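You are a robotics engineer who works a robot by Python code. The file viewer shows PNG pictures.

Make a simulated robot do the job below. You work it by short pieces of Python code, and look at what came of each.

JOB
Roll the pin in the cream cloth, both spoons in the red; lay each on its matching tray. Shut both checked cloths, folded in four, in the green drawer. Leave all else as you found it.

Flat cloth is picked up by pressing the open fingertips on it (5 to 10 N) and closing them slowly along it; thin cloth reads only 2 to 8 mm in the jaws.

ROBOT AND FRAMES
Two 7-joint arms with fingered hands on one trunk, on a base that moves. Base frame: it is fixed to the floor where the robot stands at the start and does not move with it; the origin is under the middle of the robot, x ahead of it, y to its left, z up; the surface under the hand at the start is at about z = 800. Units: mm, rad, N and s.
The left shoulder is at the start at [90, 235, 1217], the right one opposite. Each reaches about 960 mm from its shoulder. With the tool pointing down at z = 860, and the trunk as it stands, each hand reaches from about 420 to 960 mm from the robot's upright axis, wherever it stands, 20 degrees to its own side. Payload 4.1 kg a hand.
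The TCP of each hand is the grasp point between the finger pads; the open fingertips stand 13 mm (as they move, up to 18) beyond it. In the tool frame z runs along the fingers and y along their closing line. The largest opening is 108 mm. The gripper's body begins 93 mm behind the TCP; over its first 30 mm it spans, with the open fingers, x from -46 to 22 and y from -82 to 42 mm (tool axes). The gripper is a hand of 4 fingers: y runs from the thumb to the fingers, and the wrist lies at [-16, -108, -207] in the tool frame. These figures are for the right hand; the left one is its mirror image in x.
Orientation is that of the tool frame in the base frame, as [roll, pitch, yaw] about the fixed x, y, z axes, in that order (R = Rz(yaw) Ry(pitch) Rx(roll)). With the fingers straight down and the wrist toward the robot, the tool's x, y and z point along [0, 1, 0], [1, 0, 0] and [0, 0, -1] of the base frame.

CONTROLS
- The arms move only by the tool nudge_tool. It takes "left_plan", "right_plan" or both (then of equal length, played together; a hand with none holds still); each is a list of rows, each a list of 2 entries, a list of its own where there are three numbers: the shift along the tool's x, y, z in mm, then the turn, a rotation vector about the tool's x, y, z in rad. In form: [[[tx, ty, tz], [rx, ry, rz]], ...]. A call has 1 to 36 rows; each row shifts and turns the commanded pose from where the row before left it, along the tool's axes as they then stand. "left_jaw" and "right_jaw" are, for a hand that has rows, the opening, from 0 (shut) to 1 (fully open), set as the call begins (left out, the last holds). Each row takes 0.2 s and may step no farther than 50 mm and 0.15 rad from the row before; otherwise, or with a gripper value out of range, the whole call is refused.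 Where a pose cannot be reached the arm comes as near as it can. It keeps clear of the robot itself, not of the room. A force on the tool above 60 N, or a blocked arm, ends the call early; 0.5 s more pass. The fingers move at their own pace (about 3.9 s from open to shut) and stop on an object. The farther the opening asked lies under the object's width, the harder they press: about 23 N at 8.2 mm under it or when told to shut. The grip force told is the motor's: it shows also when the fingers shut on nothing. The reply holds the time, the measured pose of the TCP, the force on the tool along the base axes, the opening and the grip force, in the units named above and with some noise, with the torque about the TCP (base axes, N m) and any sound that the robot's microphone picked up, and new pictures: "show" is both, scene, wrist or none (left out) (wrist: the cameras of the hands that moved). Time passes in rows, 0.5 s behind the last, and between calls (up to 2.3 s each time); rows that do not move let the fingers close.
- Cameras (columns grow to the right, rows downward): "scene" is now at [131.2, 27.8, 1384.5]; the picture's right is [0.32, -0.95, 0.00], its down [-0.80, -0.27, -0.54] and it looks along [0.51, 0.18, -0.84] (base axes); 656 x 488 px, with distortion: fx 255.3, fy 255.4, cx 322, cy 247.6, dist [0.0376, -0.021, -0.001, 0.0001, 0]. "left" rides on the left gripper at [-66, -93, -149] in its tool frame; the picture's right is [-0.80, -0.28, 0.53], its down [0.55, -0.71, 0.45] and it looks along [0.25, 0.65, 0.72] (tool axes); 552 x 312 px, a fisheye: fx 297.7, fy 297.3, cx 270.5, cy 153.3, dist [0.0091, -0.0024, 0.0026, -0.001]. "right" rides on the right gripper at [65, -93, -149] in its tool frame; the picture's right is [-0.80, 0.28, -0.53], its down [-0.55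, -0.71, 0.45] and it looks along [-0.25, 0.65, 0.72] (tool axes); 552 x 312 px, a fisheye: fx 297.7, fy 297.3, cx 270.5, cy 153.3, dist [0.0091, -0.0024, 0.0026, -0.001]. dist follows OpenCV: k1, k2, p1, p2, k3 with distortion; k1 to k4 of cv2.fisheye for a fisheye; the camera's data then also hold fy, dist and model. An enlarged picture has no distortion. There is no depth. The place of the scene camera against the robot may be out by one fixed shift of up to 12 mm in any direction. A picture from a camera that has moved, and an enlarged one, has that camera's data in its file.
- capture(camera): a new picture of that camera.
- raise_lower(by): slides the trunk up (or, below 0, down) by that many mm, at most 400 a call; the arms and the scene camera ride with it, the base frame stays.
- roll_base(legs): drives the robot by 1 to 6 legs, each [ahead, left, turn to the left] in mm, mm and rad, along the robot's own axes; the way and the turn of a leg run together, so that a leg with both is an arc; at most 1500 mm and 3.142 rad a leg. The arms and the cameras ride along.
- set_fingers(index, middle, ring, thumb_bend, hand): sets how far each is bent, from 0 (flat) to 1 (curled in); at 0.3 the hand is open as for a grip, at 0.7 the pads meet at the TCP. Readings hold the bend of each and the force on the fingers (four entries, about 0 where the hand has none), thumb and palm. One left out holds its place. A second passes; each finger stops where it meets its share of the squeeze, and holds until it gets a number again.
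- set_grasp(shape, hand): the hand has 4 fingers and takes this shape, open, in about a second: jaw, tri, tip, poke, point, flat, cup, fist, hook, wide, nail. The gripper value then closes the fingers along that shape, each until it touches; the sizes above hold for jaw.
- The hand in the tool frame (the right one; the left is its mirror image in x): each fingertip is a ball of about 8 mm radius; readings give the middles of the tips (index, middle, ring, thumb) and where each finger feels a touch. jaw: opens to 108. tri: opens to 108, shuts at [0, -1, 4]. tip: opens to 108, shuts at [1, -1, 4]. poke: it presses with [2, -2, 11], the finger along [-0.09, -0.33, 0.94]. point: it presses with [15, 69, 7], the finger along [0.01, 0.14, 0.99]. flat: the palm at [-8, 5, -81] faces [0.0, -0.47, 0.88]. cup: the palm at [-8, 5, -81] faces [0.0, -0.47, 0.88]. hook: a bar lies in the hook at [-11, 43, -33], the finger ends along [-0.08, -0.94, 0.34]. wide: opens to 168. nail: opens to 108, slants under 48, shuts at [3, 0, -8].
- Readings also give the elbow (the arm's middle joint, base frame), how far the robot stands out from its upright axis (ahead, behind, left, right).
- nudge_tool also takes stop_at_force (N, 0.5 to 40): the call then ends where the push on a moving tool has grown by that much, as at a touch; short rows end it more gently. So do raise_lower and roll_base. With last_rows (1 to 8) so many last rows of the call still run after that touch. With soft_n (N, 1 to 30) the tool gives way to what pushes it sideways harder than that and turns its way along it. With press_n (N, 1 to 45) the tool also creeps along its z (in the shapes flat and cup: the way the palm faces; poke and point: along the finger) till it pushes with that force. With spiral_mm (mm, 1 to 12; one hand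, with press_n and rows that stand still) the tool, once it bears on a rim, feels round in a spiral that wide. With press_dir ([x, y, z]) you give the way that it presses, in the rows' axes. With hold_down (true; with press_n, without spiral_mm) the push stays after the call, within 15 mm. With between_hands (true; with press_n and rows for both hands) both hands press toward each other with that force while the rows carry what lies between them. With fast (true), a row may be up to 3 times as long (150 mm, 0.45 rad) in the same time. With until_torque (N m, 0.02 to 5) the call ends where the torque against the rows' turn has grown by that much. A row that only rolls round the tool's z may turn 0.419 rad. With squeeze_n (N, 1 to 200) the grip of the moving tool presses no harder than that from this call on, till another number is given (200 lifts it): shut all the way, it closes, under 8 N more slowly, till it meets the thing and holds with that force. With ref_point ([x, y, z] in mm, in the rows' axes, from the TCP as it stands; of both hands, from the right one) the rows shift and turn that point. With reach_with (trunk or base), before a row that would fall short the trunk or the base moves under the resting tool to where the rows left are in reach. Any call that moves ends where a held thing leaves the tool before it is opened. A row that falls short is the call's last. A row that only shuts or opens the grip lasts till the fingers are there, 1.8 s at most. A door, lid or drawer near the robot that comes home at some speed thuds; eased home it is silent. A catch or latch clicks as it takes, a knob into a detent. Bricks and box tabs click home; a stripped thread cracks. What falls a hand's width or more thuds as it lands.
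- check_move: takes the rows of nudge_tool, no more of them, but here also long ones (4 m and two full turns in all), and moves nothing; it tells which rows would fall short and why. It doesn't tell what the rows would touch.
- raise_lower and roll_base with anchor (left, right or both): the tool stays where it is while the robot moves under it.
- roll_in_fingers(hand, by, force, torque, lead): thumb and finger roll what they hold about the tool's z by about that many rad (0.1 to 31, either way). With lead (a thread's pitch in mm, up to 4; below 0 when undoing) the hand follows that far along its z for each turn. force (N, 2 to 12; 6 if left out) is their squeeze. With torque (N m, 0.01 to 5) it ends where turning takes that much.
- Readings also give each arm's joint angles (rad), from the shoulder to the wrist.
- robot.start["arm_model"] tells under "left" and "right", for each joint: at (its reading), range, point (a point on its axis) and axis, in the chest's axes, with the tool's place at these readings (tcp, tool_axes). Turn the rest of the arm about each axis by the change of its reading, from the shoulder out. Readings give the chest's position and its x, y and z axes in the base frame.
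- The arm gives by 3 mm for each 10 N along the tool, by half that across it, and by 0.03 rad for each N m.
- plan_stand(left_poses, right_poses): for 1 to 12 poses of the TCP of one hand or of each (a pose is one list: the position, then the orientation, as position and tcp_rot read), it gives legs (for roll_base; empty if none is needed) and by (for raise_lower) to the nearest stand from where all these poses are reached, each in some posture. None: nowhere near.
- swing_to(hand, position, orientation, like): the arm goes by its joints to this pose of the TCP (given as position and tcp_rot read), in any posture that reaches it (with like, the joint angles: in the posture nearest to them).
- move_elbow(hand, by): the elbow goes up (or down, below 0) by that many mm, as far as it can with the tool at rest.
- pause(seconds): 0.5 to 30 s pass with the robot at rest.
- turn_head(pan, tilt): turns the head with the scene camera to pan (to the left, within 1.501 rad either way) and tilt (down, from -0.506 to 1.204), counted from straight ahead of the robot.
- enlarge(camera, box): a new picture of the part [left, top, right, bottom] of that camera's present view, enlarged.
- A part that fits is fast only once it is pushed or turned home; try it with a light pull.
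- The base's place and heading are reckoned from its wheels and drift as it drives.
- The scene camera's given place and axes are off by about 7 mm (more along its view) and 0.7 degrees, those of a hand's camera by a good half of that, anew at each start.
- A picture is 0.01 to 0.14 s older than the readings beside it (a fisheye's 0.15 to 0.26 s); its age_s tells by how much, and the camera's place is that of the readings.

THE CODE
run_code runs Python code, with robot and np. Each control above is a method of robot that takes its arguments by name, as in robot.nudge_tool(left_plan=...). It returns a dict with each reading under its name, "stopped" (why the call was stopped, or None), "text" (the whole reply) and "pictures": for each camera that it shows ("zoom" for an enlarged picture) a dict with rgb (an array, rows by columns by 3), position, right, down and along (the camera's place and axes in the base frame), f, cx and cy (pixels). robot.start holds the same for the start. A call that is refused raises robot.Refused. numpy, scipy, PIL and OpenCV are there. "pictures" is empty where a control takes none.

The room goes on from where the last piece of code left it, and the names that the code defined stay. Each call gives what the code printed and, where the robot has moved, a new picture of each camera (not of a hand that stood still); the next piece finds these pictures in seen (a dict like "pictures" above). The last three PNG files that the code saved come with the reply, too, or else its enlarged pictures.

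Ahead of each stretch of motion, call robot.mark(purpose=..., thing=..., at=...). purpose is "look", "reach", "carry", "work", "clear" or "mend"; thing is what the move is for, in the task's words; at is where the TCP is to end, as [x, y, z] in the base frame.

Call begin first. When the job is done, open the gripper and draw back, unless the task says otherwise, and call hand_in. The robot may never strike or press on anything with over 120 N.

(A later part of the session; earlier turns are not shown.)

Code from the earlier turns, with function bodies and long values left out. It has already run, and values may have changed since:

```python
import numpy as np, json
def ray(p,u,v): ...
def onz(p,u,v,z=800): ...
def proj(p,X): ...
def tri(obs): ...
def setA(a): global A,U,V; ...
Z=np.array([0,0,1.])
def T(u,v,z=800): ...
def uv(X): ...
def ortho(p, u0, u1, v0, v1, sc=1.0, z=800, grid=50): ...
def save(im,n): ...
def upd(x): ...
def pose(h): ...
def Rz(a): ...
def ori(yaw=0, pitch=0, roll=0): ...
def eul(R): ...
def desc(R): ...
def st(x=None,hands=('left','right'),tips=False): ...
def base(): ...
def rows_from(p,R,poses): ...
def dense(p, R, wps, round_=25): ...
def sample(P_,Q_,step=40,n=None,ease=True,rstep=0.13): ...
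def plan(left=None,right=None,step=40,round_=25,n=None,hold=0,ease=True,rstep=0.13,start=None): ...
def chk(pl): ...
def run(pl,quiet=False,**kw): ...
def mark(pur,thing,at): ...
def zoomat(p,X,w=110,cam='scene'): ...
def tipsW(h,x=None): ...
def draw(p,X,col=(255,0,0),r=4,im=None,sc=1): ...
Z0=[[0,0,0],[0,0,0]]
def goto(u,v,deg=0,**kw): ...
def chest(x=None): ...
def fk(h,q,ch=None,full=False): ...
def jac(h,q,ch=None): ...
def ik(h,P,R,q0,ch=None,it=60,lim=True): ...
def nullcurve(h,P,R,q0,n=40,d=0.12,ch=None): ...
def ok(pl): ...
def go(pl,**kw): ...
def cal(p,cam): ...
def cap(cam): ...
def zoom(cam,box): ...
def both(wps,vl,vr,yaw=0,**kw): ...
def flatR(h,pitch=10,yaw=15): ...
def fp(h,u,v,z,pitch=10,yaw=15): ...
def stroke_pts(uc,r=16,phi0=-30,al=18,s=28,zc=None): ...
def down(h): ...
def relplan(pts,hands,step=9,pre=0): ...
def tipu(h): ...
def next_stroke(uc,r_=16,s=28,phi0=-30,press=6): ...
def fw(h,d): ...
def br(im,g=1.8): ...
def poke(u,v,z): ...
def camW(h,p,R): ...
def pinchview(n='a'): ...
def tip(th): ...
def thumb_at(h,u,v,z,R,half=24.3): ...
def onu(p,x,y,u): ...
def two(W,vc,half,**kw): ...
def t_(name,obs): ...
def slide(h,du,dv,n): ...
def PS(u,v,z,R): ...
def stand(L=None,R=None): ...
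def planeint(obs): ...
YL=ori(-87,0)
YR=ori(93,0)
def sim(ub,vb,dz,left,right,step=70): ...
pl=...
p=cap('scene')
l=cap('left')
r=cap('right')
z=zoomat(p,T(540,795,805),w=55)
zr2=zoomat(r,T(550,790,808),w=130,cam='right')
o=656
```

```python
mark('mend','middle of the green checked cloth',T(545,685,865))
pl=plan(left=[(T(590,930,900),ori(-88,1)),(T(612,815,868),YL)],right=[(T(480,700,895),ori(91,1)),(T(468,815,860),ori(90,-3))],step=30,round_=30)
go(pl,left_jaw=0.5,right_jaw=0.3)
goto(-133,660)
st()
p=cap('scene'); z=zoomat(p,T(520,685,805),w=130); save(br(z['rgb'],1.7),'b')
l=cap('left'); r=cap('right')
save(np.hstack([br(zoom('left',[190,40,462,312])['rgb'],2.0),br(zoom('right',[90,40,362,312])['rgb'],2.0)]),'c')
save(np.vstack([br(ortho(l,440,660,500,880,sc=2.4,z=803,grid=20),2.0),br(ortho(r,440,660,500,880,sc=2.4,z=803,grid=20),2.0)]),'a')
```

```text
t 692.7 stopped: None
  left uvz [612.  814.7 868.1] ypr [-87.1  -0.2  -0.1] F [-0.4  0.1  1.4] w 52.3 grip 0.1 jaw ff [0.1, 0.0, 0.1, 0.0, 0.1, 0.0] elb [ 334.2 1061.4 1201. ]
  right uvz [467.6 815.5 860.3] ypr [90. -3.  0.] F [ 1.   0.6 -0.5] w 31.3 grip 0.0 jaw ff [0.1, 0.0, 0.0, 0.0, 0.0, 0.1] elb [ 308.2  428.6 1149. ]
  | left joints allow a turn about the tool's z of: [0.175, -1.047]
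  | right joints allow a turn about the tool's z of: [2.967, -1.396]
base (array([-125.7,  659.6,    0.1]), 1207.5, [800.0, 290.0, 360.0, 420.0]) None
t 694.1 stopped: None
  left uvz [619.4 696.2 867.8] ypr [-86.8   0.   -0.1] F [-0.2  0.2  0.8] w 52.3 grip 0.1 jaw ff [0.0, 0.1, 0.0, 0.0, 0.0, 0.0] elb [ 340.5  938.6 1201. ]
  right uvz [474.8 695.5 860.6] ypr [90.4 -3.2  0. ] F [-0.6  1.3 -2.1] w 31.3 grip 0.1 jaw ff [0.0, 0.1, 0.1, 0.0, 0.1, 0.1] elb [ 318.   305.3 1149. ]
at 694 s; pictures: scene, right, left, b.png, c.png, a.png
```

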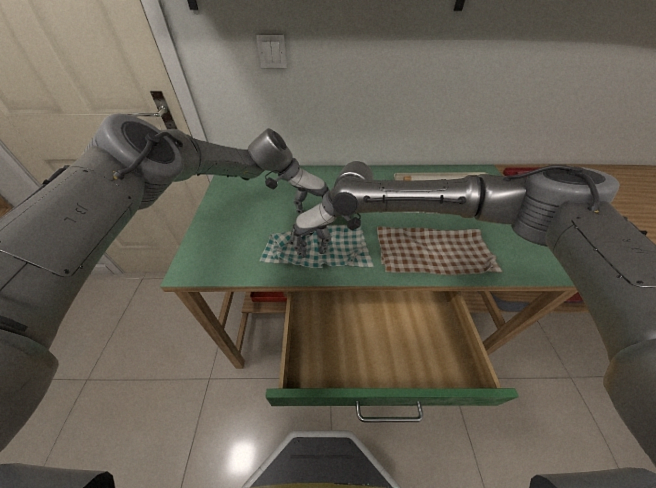

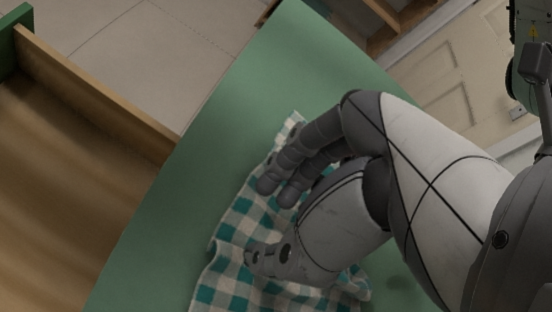

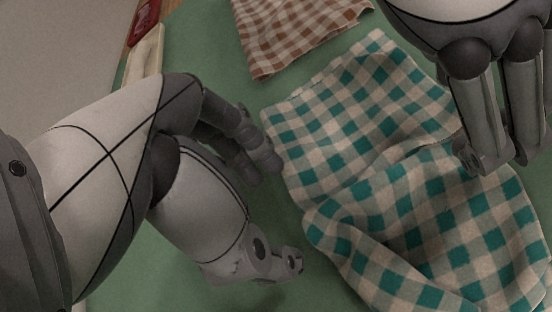

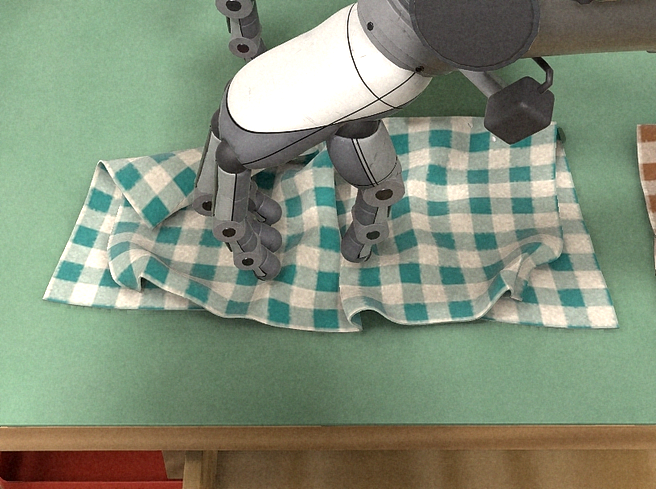

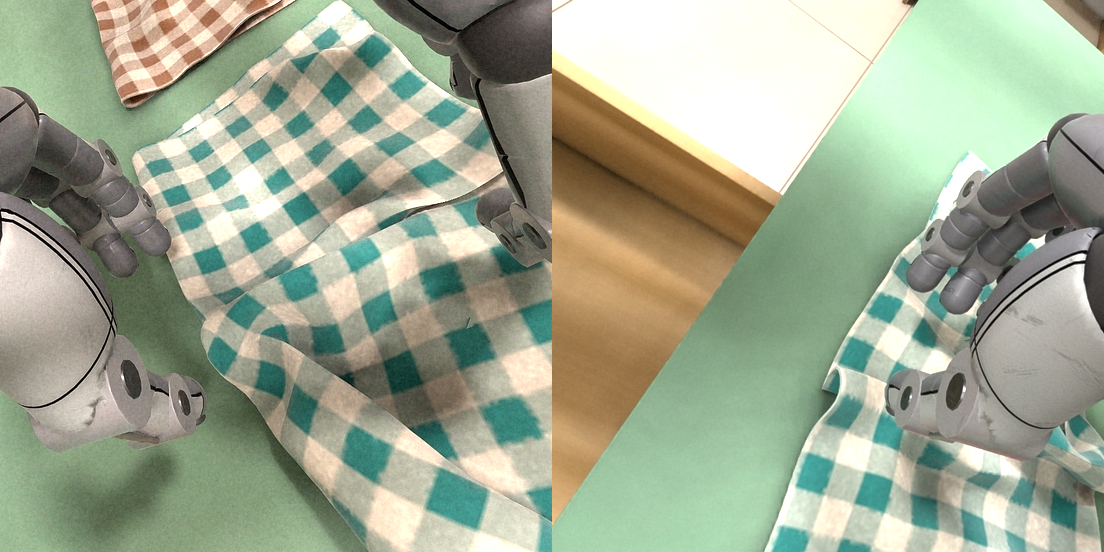

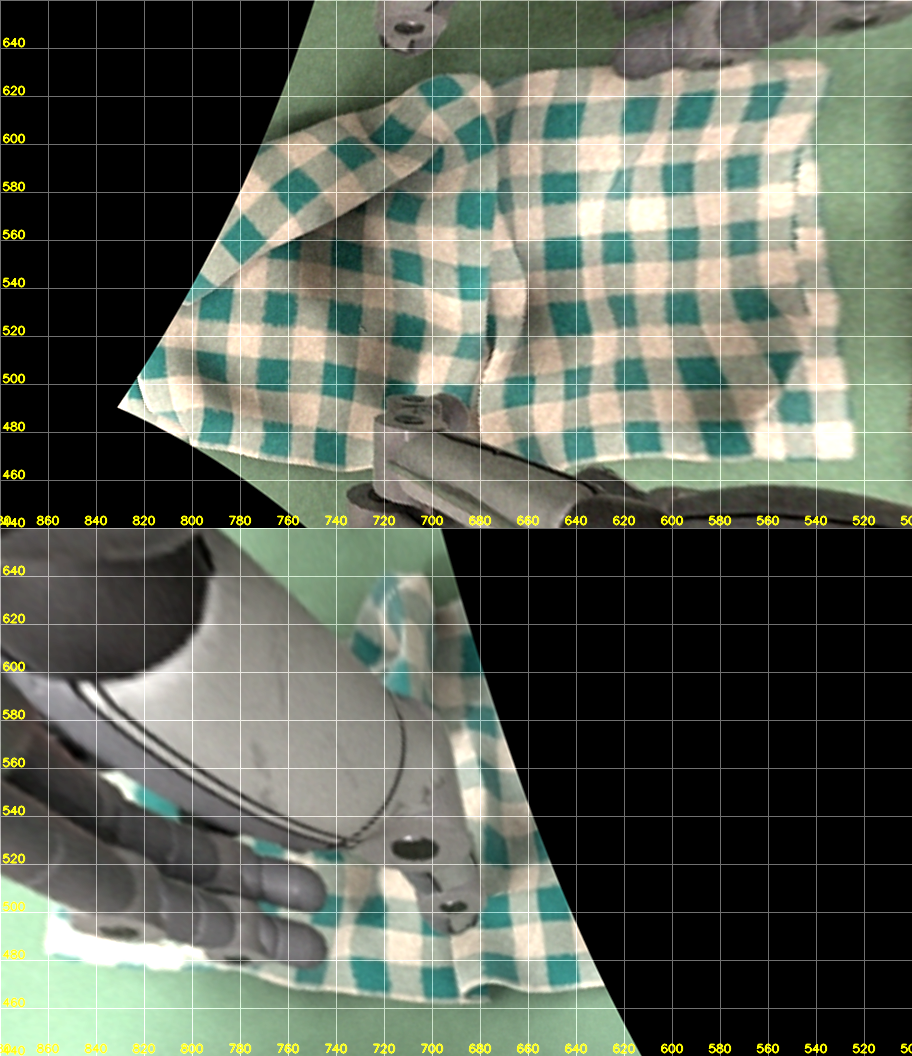

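```python
mark('work','near edge of the green checked cloth',T(510,692,815))
YR=ori(91,0)
go(plan(right=[(T(471,692,835),YR),(T(471,692,814.3),YR)],step=14,round_=8),right_jaw=0.48)
run({'right_plan':[Z0]+slide('right',40,0,8)},press_n=4)
go(plan(right=[(T(510,692,832),YR),(T(490,692,836),YR)],step=10,round_=8))
p=cap('scene'); z=zoomat(p,T(520,690,805),w=110); save(br(z['rgb'],1.7),'b')
r=cap('right'); zr=zoom('right',[130,100,342,312])
save(br(zr['rgb'],2.0),'c')
save(np.vstack([br(ortho(z,440,560,600,790,sc=4.5,z=802,grid=10),1.7),br(ortho(zr,440,560,600,790,sc=4.5,z=802,grid=10),2.0)]),'a')
```

```text
t 695.3 stopped: None
  right uvz [471.7 689.5 814.9] ypr [90.8  0.  -0.2] F [-1.5  2.   0.4] w 49.1 grip 0.1 jaw ff [0.0, 0.1, 0.0, 0.0, 0.0, 0.0] elb [ 307.6  299.3 1115. ]
  | right joints allow a turn about the tool's z of: [2.269, -1.047]
t 697.6 stopped: None
  right uvz [510.6 690.3 814.2] ypr [91.   0.3  0. ] F [-2.8  0.9  4.2] w 51.4 grip 0.0 jaw ff [0.0, 0.0, 0.0, 0.0, 0.0, 0.0] elb [ 314.1  323.3 1111. ]
  | right joints allow a turn about the tool's z of: [3.142, -0.698]
t 699.1 stopped: None
  right uvz [490.5 692.1 834.1] ypr [91.   0.2 -0.1] F [ 0.7  1.  -0.9] w 52.0 grip 0.0 jaw ff [0.0, 0.0, 0.1, 0.0, 0.0, 0.0] elb [ 312.3  308.1 1122. ]
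  | right joints allow a turn about the tool's z of: [3.142, -1.222]
at 699 s; pictures: scene, right, b.png, c.png, a.png
```

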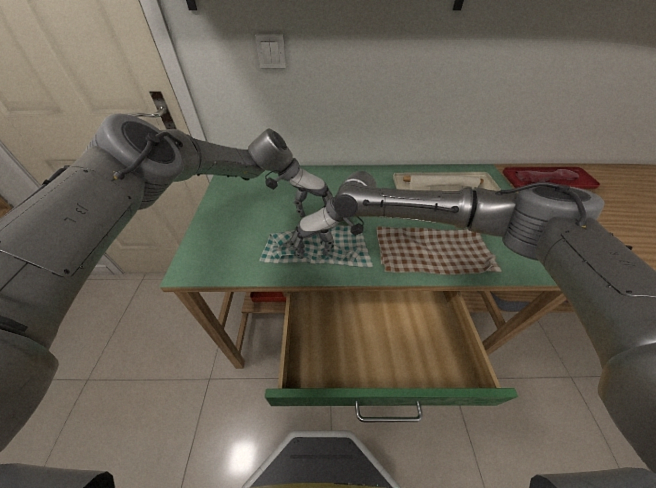

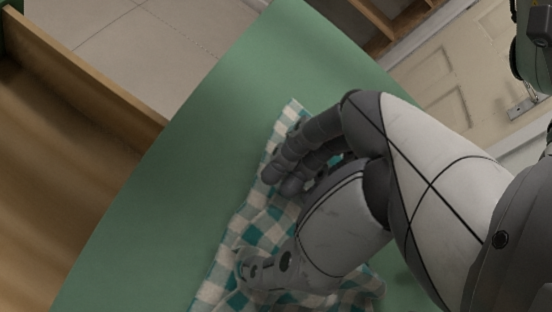

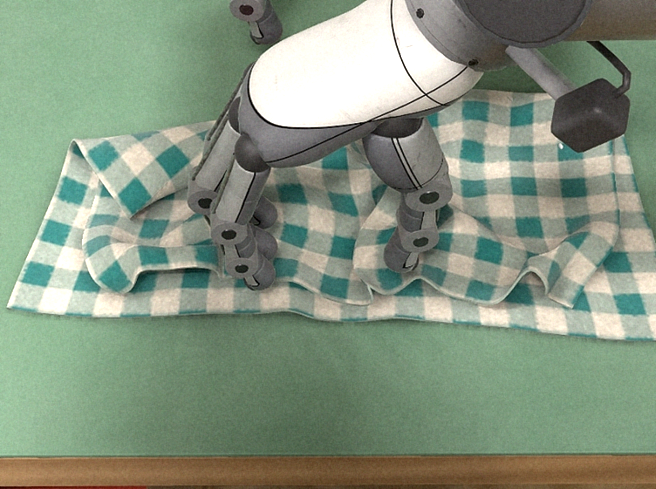

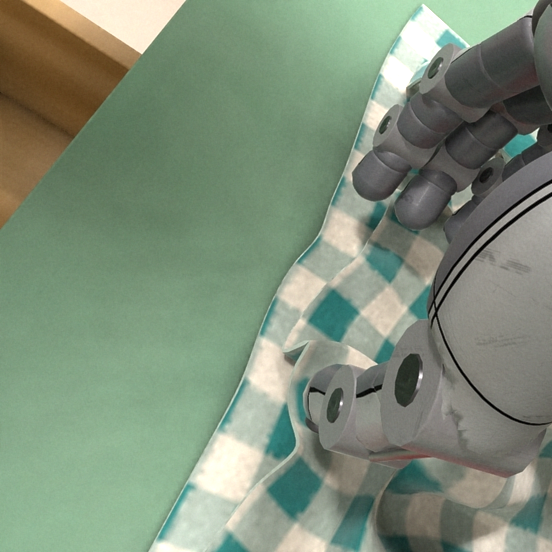

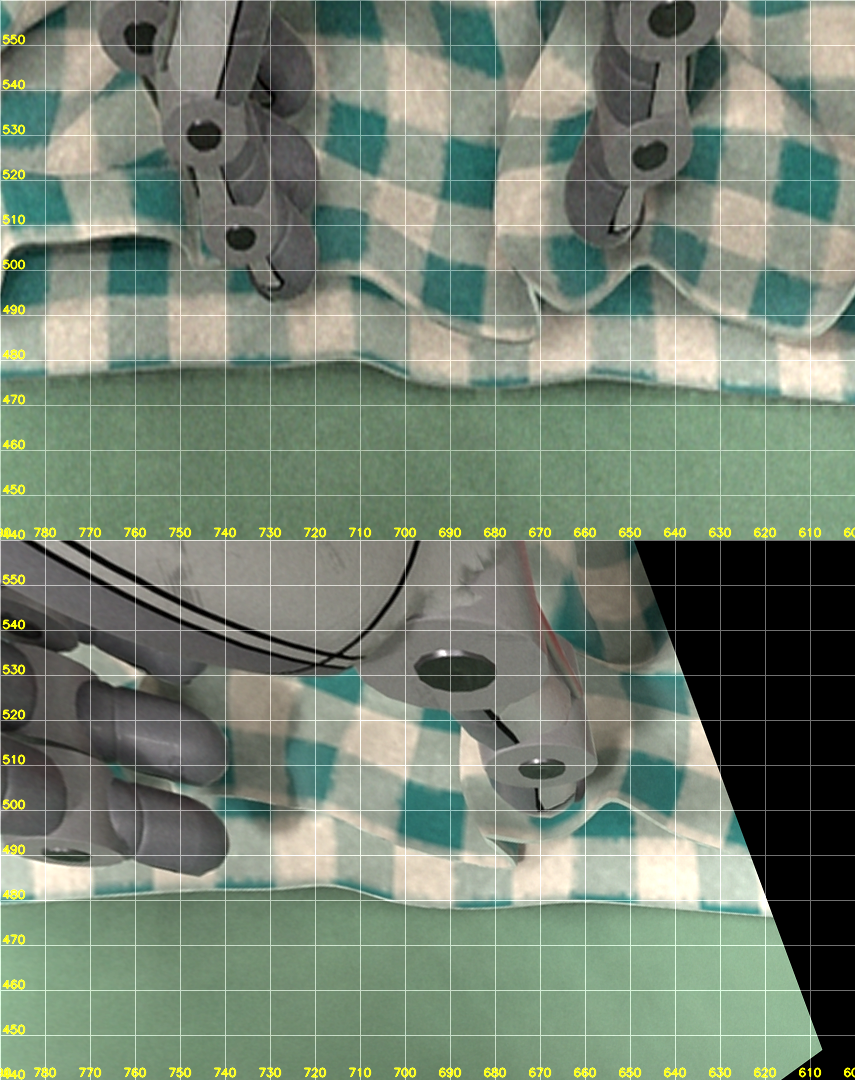

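```python
mark('work','green checked cloth, second fold',T(548,691,840))
YR=ori(83,0.3)
go(plan(left=[(T(609,690,840),YL),(T(609,690,816),YL)],right=[(T(486,692,826),YR),(T(486,692,813.3),YR)],step=12,round_=8),left_jaw=0.36,right_jaw=0.48)
run({'left_plan':[Z0]*8},left_jaw=0,squeeze_n=13)
run({'right_plan':[Z0]*3},press_n=8)
run({'right_plan':[Z0]*12},press_n=8,right_jaw=0,squeeze_n=13)
ul=uv(pose('left')[0]);ur=uv(pose('right')[0])
go(plan(left=[(T(ul[0],ul[1],845),YL)],right=[(T(ur[0],ur[1],843),ori(88,0))],step=7,hold=1))
st(tips=True)
p=cap('scene'); z=zoomat(p,T(540,688,810),w=130); save(br(z['rgb'],1.7),'b')
save(np.hstack([br(zoom('left',[190,60,442,312])['rgb'],2.0),br(zoom('right',[110,60,362,312])['rgb'],2.0)]),'a')
```

```text
t 700.8 stopped: None
  left uvz [609.1 689.9 816.1] ypr [-86.8  -0.2  -0.2] F [-1.3  2.1  2.9] w 40.2 grip 0.0 jaw ff [0.0, 0.1, 0.0, 0.0, 0.0, 0.0] elb [ 337.6  932.9 1165. ]
  right uvz [485.9 691.7 814.5] ypr [83.3  0.2  0.2] F [1.  1.1 1.9] w 52.0 grip 0.0 jaw ff [0.0, 0.0, 0.1, 0.1, 0.0, 0.0] elb [ 306.7  301.1 1111. ]
  | left joints allow a turn about the tool's z of: [0.175, -1.222]
  | right joints allow a turn about the tool's z of: [2.269, -1.571]
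t 704.8 stopped: None
  left uvz [608.6 689.6 817.6] ypr [-86.9  -0.2  -0.1] F [-2.7  0.8  5.3] w 0.0 grip 13.5 jaw ff [0.0, 0.0, 0.0, 0.0, 0.1, 0.0] elb [ 337.6  932.9 1165. ]
  | left joints allow a turn about the tool's z of: [0.175, -1.222]
t 706.0 stopped: None
  right uvz [486.1 691.8 813.6] ypr [83.2  0.2  0. ] F [-0.4  0.5  7.2] w 52.6 grip 0.1 jaw ff [0.1, 0.1, 0.0, 0.0, 0.0, 0.1] elb [ 306.7  301.1 1110. ]
  | right joints allow a turn about the tool's z of: [2.269, -1.571]
t 711.2 stopped: None
  right uvz [486.3 693.6 812.5] ypr [83.4  0.5 -0.2] F [-0.6  3.9  7.6] w 17.9 grip 13.5 jaw ff [0.1, 0.0, 0.0, 0.1, 0.0, 0.1] elb [ 306.3  302.  1109. ]
  | right joints allow a turn about the tool's z of: [2.269, -1.571]
t 712.5 stopped: stopped in row 5 (right hand): the held thing left the tool; the commanded pose is now the measured one
  left uvz [609.2 689.8 837.1] ypr [-86.8  -0.2  -0.1] F [-0.1  2.5 -0.9] w 0.0 grip 13.0 jaw ff [0.0, 0.0, 0.1, 0.0, 0.1, 0.0] elb [ 339.1  939.1 1183. ]
  right uvz [486.1 692.  831.5] ypr [86.3 -0.4  0.2] F [-0.5  1.  -1.2] w 11.7 grip 0.2 jaw ff [0.0, 0.0, 0.1, 0.1, 0.0, 0.0] elb [ 310.4  302.8 1123. ]
  | left joints allow a turn about the tool's z of: [0.175, -1.222]
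  | right joints allow a turn about the tool's z of: [3.142, -1.396]
  | stopped in row 5 (right hand): the held thing left the tool; the commanded pose is now the measured one
t 712.5 stopped: stopped in row 5 (right hand): the held thing left the tool; the commanded pose is now the measured one
  left uvz [609.2 689.8 837.1] ypr [-86.8  -0.2  -0.1] F [-0.1  2.5 -0.9] w 0.0 grip 13.0 jaw ff [0.0, 0.0, 0.1, 0.0, 0.1, 0.0] elb [ 339.1  939.1 1183. ]
    tips [[-9.0, 3.3, 3.7], [8.9, 4.6, 5.6], [27.9, -0.2, 1.0], [-0.7, -10.9, 3.8]] q [1.475, 0.44, -2.14, 0.777, -0.07, 0.82, 1.497] bend [0.7, 0.7, 0.72, 0.7]
  right uvz [486.1 692.  831.5] ypr [86.3 -0.4  0.2] F [-0.5  1.  -1.2] w 11.7 grip 0.2 jaw ff [0.0, 0.0, 0.1, 0.1, 0.0, 0.0] elb [ 310.4  302.8 1123. ]
    tips [[9.2, 12.1, 4.6], [-9.2, 25.5, 3.1], [-27.1, 13.6, 1.2], [2.0, -5.6, 3.1]] q [1.194, 0.621, -1.368, 1.663, 1.491, -0.768, -0.311] bend [0.67, 0.57, 0.66, 0.73]
  | left joints allow a turn about the tool's z of: [0.175, -1.222]
  | right joints allow a turn about the tool's z of: [3.142, -1.396]
  | stopped in row 5 (right hand): the held thing left the tool; the commanded pose is now the measured one
at 713 s; pictures: scene, right, left, b.png, a.png
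```

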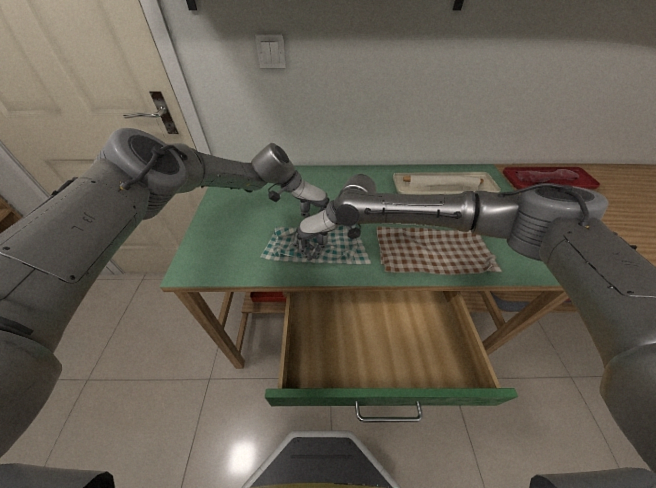

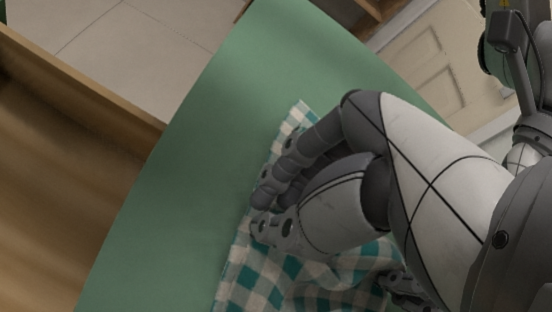

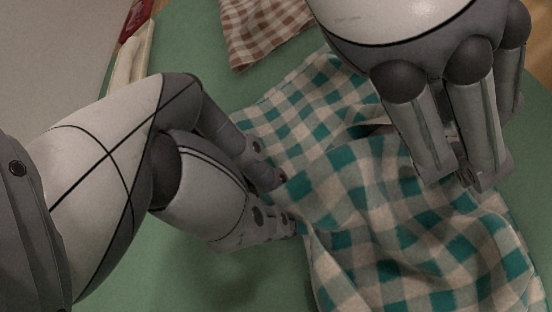

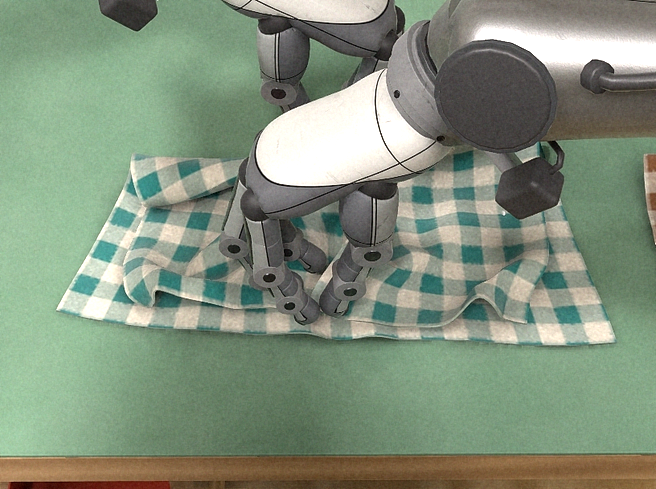

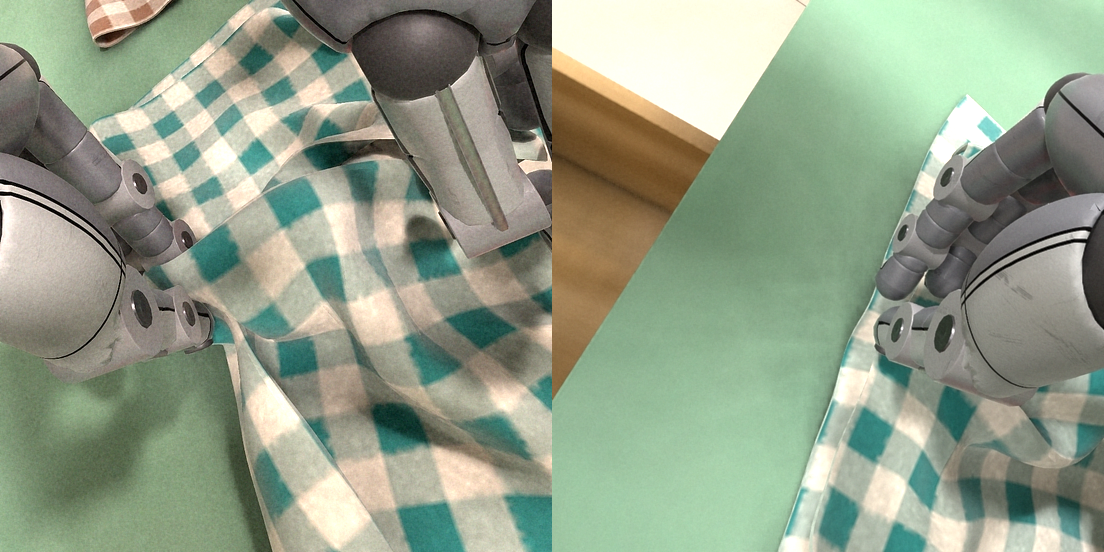

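```python
mark('mend','near edge of the green checked cloth',T(508,692,814))
R0=ori(5,3)
pl=plan(right=[(T(495,692,848),ori(45,2)),thumb_at('right',482,690,835,R0,half=26),thumb_at('right',482.5,690,809.5,R0,half=26)],step=12,round_=10)
go(pl,right_jaw=0.33,squeeze_n=200)
run({'right_plan':[Z0]*3},press_n=7.5)
save(br(zoom('right',[110,60,362,312])['rgb'],2.0),'c')
run({'right_plan':[[[0,2.0,0],[0,0,0]]]*6+[Z0]*5},press_n=7.5,right_jaw=0,squeeze_n=14)
st(tips=True)
p=cap('scene'); z=zoomat(p,T(540,688,810),w=130); save(br(z['rgb'],1.7),'b')
save(np.hstack([br(zoom('left',[260,20,552,312])['rgb'],2.0),br(zoom('right',[110,60,362,312])['rgb'],2.0)]),'a')
```

```text
t 716.1 stopped: None
  right uvz [507.3 694.2 814.9] ypr [ 5.1  2.9 -0.1] F [1.  0.9 2.8] w 35.0 grip 0.0 jaw ff [0.0, 0.1, 0.1, 0.1, 0.0, 0.0] elb [263.5 351.6 996. ]
  | right joints allow a turn about the tool's z of: [1.047, -2.793]
t 717.2 stopped: None
  right uvz [507.3 694.2 814.7] ypr [ 5.2  2.7 -0.2] F [ 0.5 -0.1  6.5] w 35.8 grip 0.0 jaw ff [0.0, 0.1, 0.0, 0.0, 0.1, 0.0] elb [263.  352.5 996. ]
  | right joints allow a turn about the tool's z of: [1.047, -2.793]
t 719.9 stopped: None
  right uvz [519.8 695.9 813.7] ypr [ 5.2  3.  -0.1] F [-0.9  2.7  6.5] w 0.0 grip 13.8 jaw ff [0.0, 0.0, 0.1, 0.1, 0.1, 0.0] elb [266.3 357.3 998. ]
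  | right joints allow a turn about the tool's z of: [1.222, -2.618]
t 719.9 stopped: None
  left uvz [608.8 690.2 838.1] ypr [-86.8  -0.2  -0.1] F [-0.3  1.9 -0.6] w 0.0 grip 12.4 jaw ff [0.1, 0.1, 0.1, 0.0, 0.1, 0.0] elb [ 339.1  939.1 1183. ]
    tips [[-8.8, 3.0, 5.5], [8.4, 3.5, 6.0], [27.9, -0.2, 1.0], [-0.6, -11.2, 3.3]] q [1.473, 0.438, -2.142, 0.771, -0.07, 0.822, 1.497] bend [0.7, 0.7, 0.72, 0.7]
  right uvz [519.8 695.9 813.7] ypr [ 5.2  3.  -0.1] F [-0.9  2.7  6.5] w 0.0 grip 13.8 jaw ff [0.0, 0.0, 0.1, 0.1, 0.1, 0.0] elb [266.3 357.3 998. ]
    tips [[7.2, -1.0, 2.6], [-9.8, -0.8, 3.1], [-28.2, -0.9, 0.4], [-0.1, -14.8, 1.7]] q [0.904, 0.384, -1.232, 1.682, 0.279, -1.395, 1.374] bend [0.71, 0.72, 0.72, 0.63]
  | right joints allow a turn about the tool's z of: [1.222, -2.618]
at 720 s; pictures: scene, right, c.png, b.png, a.png
```

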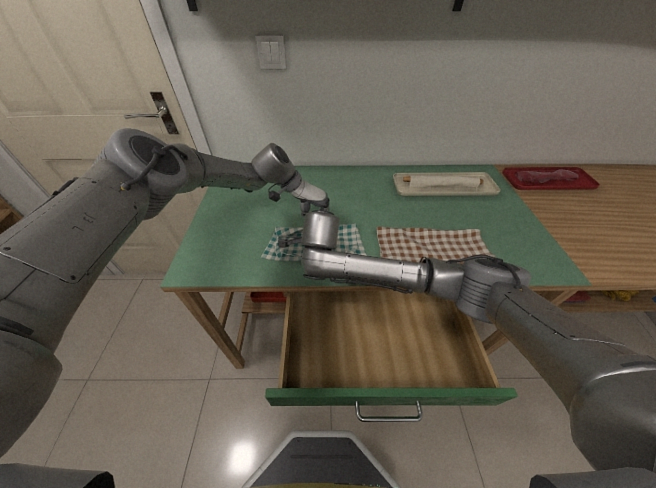

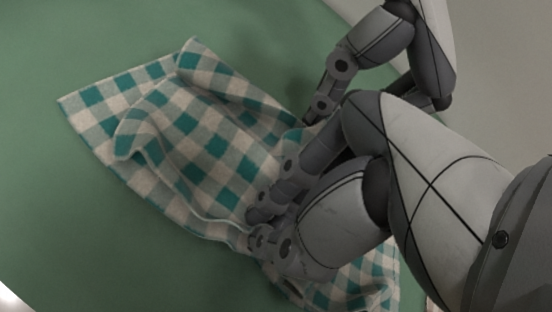

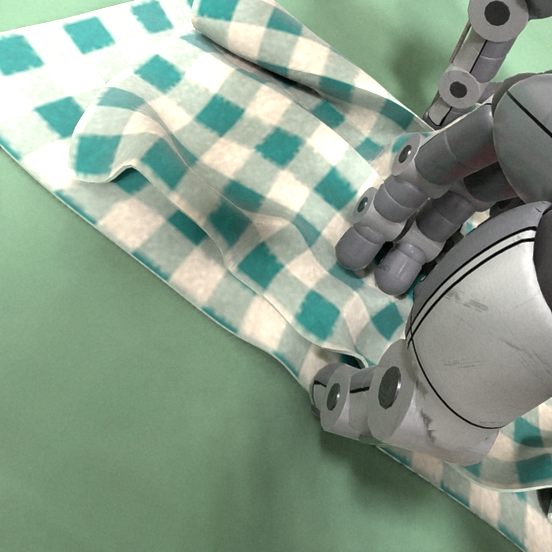

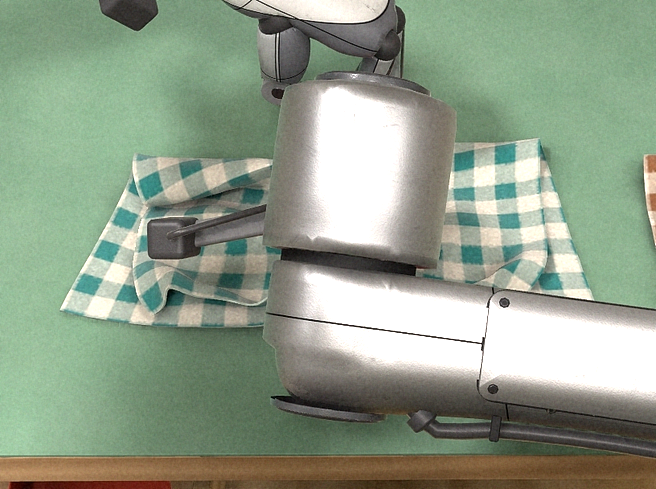

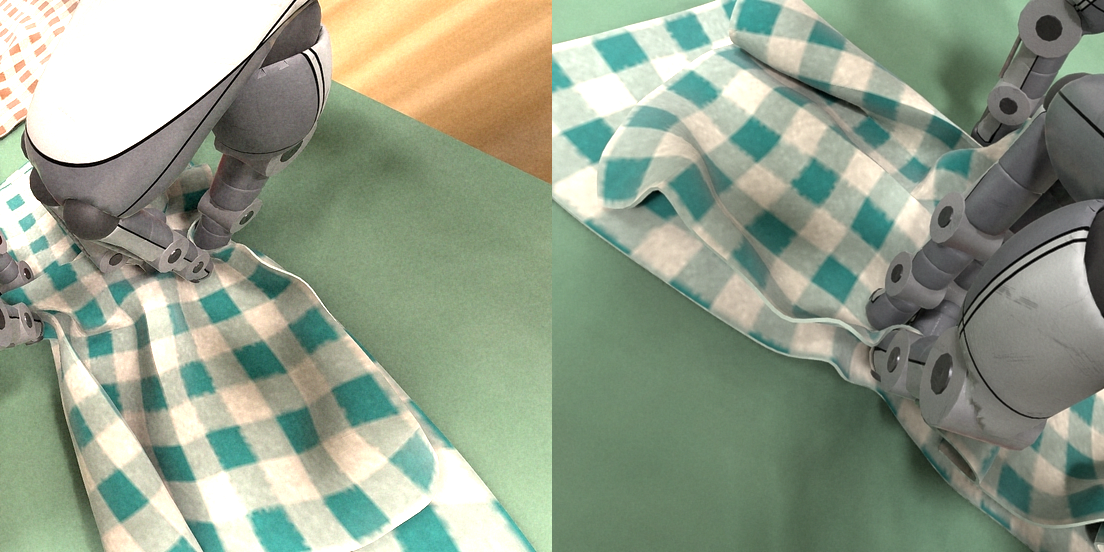

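```python
go(plan(right=[(T(512,694,840),R0)],step=6,hold=1))
st(tips=True)
p=cap('scene'); z=zoomat(p,T(540,688,810),w=130); save(br(z['rgb'],1.7),'b')
save(np.hstack([br(zoom('left',[260,20,552,312])['rgb'],2.0),br(zoom('right',[110,100,322,312])['rgb'],2.0)]),'a')
```

```text
t 721.9 stopped: None
  right uvz [511.6 692.7 837. ] ypr [ 5.1  2.9 -0.1] F [ 0.6  1.1 -1.3] w 0.0 grip 14.4 jaw ff [0.0, 0.0, 0.0, 0.0, 0.1, 0.0] elb [ 268.3  350.6 1003. ]
  | right joints allow a turn about the tool's z of: [1.571, -2.793]
t 721.9 stopped: None
  left uvz [609.1 690.  837.6] ypr [-86.8  -0.2  -0.1] F [-0.3  1.9 -0.2] w 0.0 grip 12.7 jaw ff [0.0, 0.0, 0.0, 0.0, 0.1, 0.1] elb [ 339.1  939.1 1184. ]
    tips [[-8.8, 3.0, 5.5], [8.4, 3.5, 6.0], [27.9, -0.2, 1.0], [-0.6, -11.2, 3.3]] q [1.475, 0.44, -2.142, 0.775, -0.07, 0.822, 1.499] bend [0.7, 0.7, 0.72, 0.7]
  right uvz [511.6 692.7 837. ] ypr [ 5.1  2.9 -0.1] F [ 0.6  1.1 -1.3] w 0.0 grip 14.4 jaw ff [0.0, 0.0, 0.0, 0.0, 0.1, 0.0] elb [ 268.3  350.6 1003. ]
    tips [[7.2, -1.0, 2.6], [-9.8, -0.8, 3.1], [-28.2, -0.9, 0.4], [0.1, -14.0, 2.4]] q [0.913, 0.401, -1.206, 1.758, 0.298, -1.459, 1.368] bend [0.71, 0.72, 0.72, 0.64]
  | right joints allow a turn about the tool's z of: [1.571, -2.793]
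at 722 s; pictures: scene, right, b.png, a.png
```

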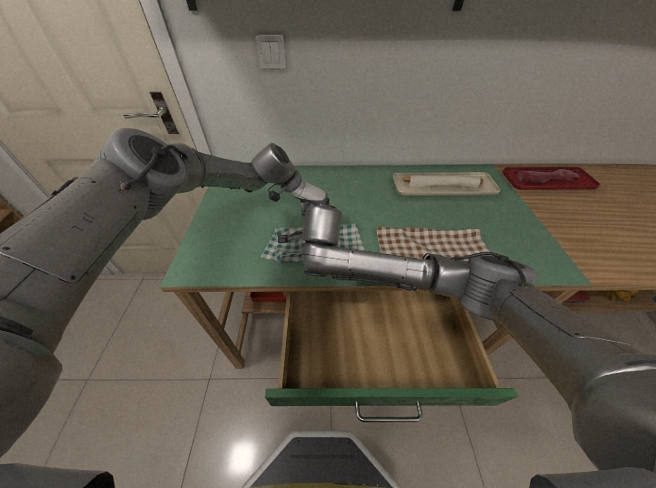

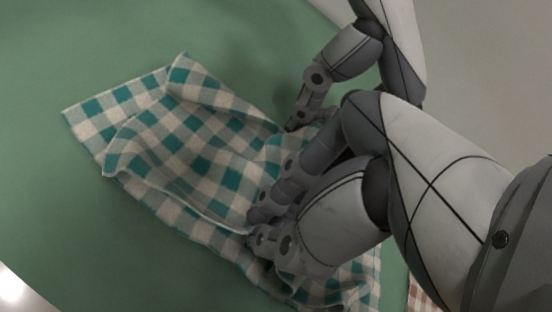

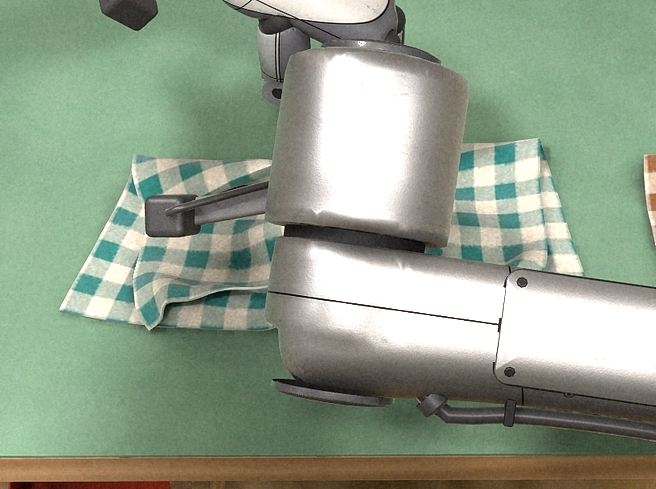

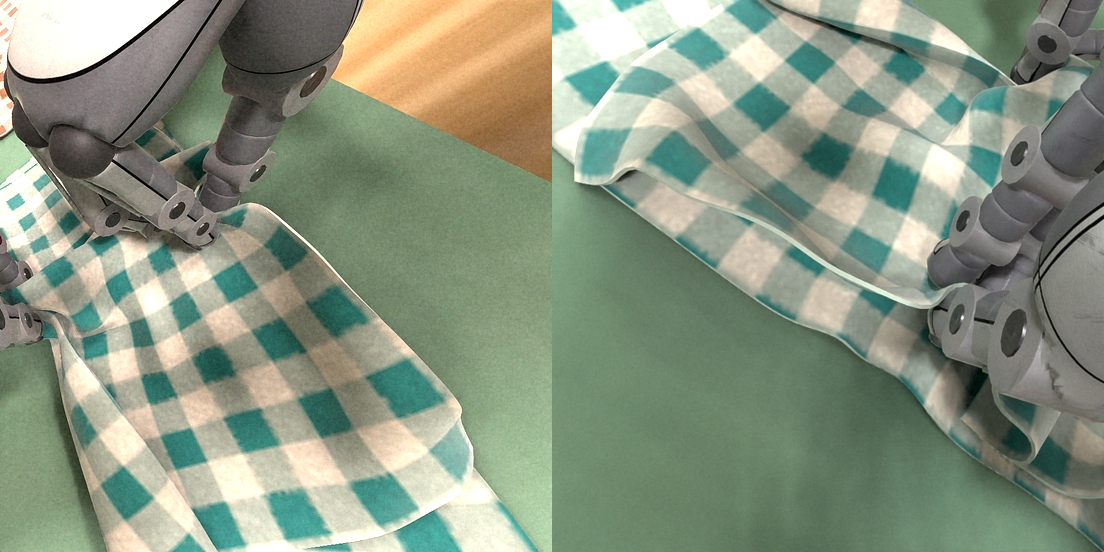

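```python
r=cap('right'); l=cap('left'); p=cap('scene'); z=zoomat(p,T(450,760,805),w=130)
save(np.vstack([br(ortho(r,380,540,640,880,sc=3.5,z=801,grid=10),2.0),br(ortho(l,380,540,640,880,sc=3.5,z=800,grid=10),2.0)]),'a')
save(br(ortho(z,380,540,640,880,sc=3.5,z=800,grid=10),1.8),'b')
```

```text
at 722 s; pictures: a.png, b.png
```

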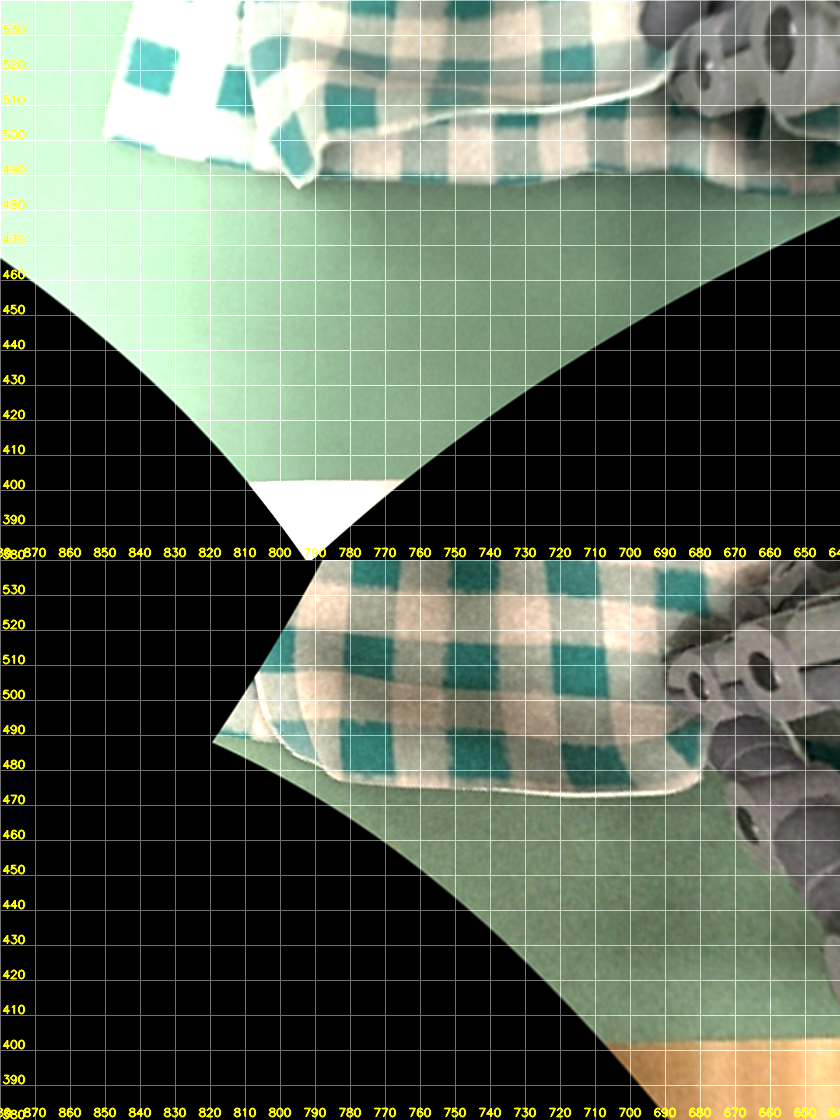

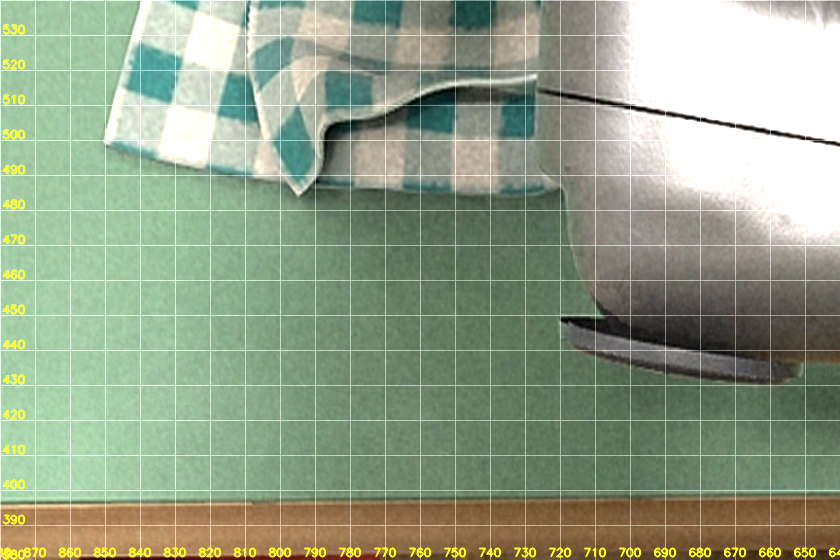

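```python
import inspect
p=cap('scene'); pl_=cap('left'); pr_=cap('right')
save(p['rgb'],'s.png'); save(br(pl_['rgb'],1.0),'l.png'); save(br(pr_['rgb'],1.0),'r.png')
st()
```

```text
t 721.9 stopped: None
  left uvz [609.1 690.  837.6] ypr [-86.8  -0.2  -0.1] F [-0.3  1.9 -0.2] w 0.0 grip 12.7 jaw ff [0.0, 0.0, 0.0, 0.0, 0.1, 0.1] elb [ 339.1  939.1 1184. ]
  right uvz [511.6 692.7 837. ] ypr [ 5.1  2.9 -0.1] F [ 0.6  1.1 -1.3] w 0.0 grip 14.4 jaw ff [0.0, 0.0, 0.0, 0.0, 0.1, 0.0] elb [ 268.3  350.6 1003. ]
  | right joints allow a turn about the tool's z of: [1.571, -2.793]
at 722 s; pictures: s.png.png, l.png.png, r.png.png
```

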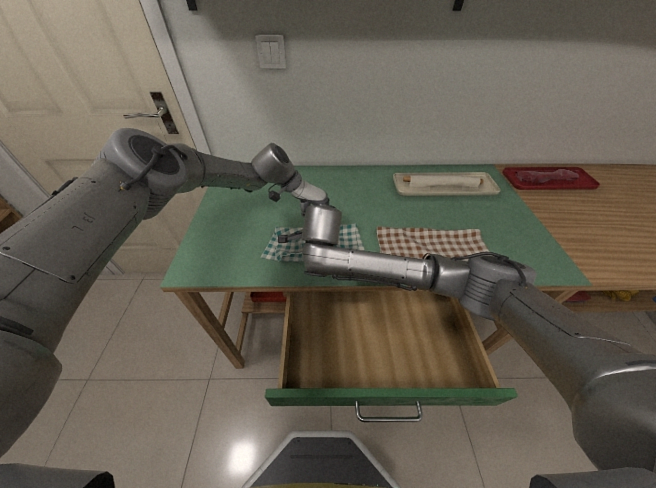

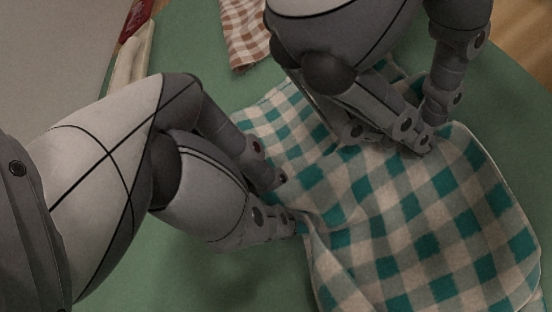

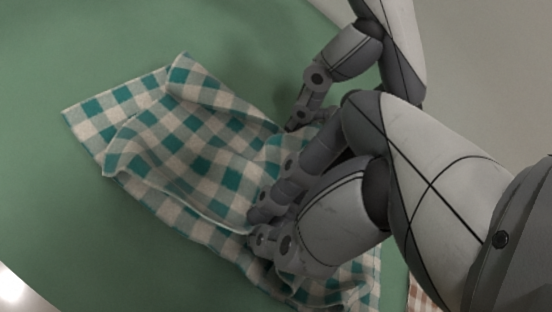

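```python
z1=zoom('right',[40,30,400,312]); save(br(z1['rgb'],1.4),'a')
z2=zoom('left',[220,40,552,312]); save(br(z2['rgb'],1.4),'b')
save(br(ortho(pr_,400,700,480,900,sc=2.0,z=803),1.4),'c')
st(tips=True)
```

```text
t 721.9 stopped: None
  left uvz [609.1 690.  837.6] ypr [-86.8  -0.2  -0.1] F [-0.3  1.9 -0.2] w 0.0 grip 12.7 jaw ff [0.0, 0.0, 0.0, 0.0, 0.1, 0.1] elb [ 339.1  939.1 1184. ]
    tips [[-8.8, 3.0, 5.5], [8.4, 3.5, 6.0], [27.9, -0.2, 1.0], [-0.6, -11.2, 3.3]] q [1.475, 0.44, -2.142, 0.775, -0.07, 0.822, 1.499] bend [0.7, 0.7, 0.72, 0.7]
  right uvz [511.6 692.7 837. ] ypr [ 5.1  2.9 -0.1] F [ 0.6  1.1 -1.3] w 0.0 grip 14.4 jaw ff [0.0, 0.0, 0.0, 0.0, 0.1, 0.0] elb [ 268.3  350.6 1003. ]
    tips [[7.2, -1.0, 2.6], [-9.8, -0.8, 3.1], [-28.2, -0.9, 0.4], [0.1, -14.0, 2.4]] q [0.913, 0.401, -1.206, 1.758, 0.298, -1.459, 1.368] bend [0.71, 0.72, 0.72, 0.64]
  | right joints allow a turn about the tool's z of: [1.571, -2.793]
at 722 s; pictures: a.png, b.png, c.png
```

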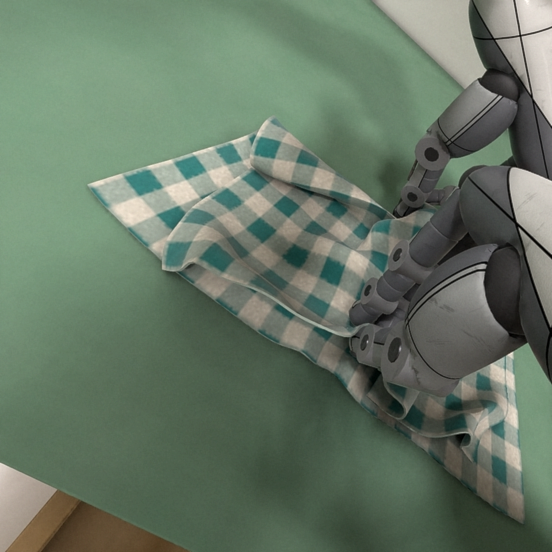

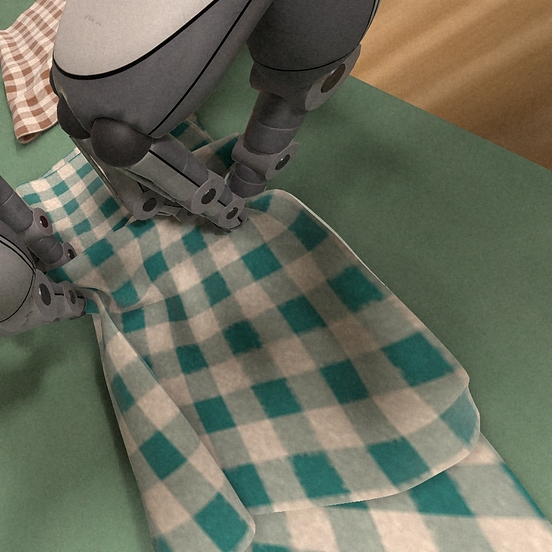

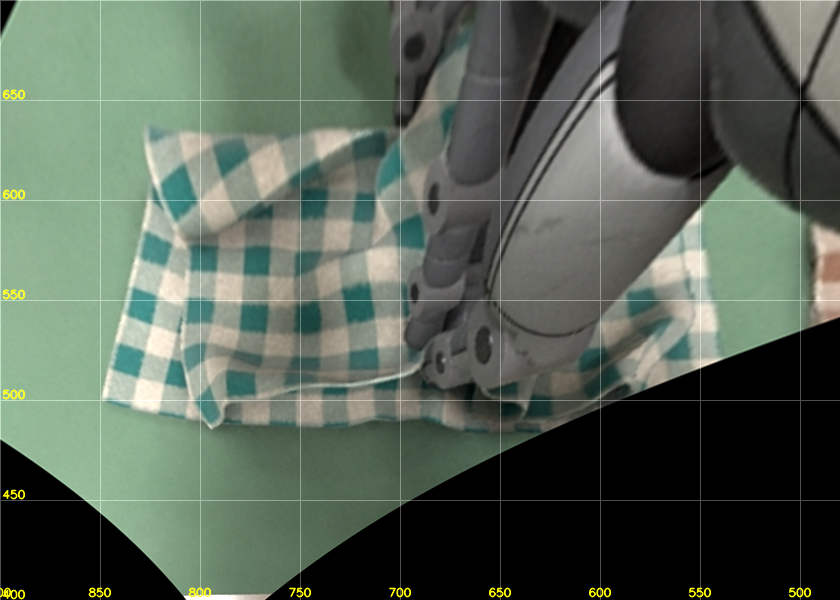

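```python
R20=ori(0,20)
tt=np.array([0.1,-14,2.4])
Pr=T(519,692,808.5)-R20@tt
print(uv(Pr))
Pl=T(616,690,823)
mark('work','green checked cloth',Pr)
pl=plan(left=[(Pl,YL)],right=[(Pr+Z*14,R20),(Pr,R20)],step=14,hold=2,round_=8)
x=go(pl,show='wrist'); st(tips=True)
save(br(x['pictures']['right']['rgb'],1.4),'a'); save(br(x['pictures']['left']['rgb'],1.4),'b')
```

```text
[531.3 691.9 815.5]
t 723.8 stopped: None
  left uvz [616.4 689.5 823.3] ypr [-86.9  -0.1   0.2] F [-1.   2.5  3.6] w 0.0 grip 12.7 jaw ff [0.0, 0.0, 0.1, 0.0, 0.0, 0.0] elb [ 337.4  926.2 1163. ]
  right uvz [531.6 692.7 817.8] ypr [-0.2 20.2  0.5] F [0.4 1.  5.3] w 0.0 grip 14.1 jaw ff [0.0, 0.1, 0.0, 0.0, 0.1, 0.0] elb [247.  356.1 973. ]
  | left joints allow a turn about the tool's z of: [0.175, -2.967]
  | right joints allow a turn about the tool's z of: [1.571, -3.491]
t 723.8 stopped: None
  left uvz [616.4 689.5 823.3] ypr [-86.9  -0.1   0.2] F [-1.   2.5  3.6] w 0.0 grip 12.7 jaw ff [0.0, 0.0, 0.1, 0.0, 0.0, 0.0] elb [ 337.4  926.2 1163. ]
    tips [[-8.8, 3.0, 5.5], [8.4, 3.5, 6.0], [27.9, -0.2, 1.0], [-0.6, -11.2, 3.3]] q [1.435, 0.391, -2.149, 0.668, -0.049, 0.862, 1.473] bend [0.7, 0.7, 0.72, 0.7]
  right uvz [531.6 692.7 817.8] ypr [-0.2 20.2  0.5] F [0.4 1.  5.3] w 0.0 grip 14.1 jaw ff [0.0, 0.1, 0.0, 0.0, 0.1, 0.0] elb [247.  356.1 973. ]
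    tips [[7.2, -1.0, 2.6], [-9.0, -2.8, 3.2], [-28.2, -0.9, 0.4], [0.1, -14.0, 2.4]] q [0.834, 0.37, -1.316, 1.66, -0.126, -1.391, 1.58] bend [0.71, 0.72, 0.72, 0.64]
  | left joints allow a turn about the tool's z of: [0.175, -2.967]
  | right joints allow a turn about the tool's z of: [1.571, -3.491]
at 724 s; pictures: scene, right, left, a.png, b.png
```

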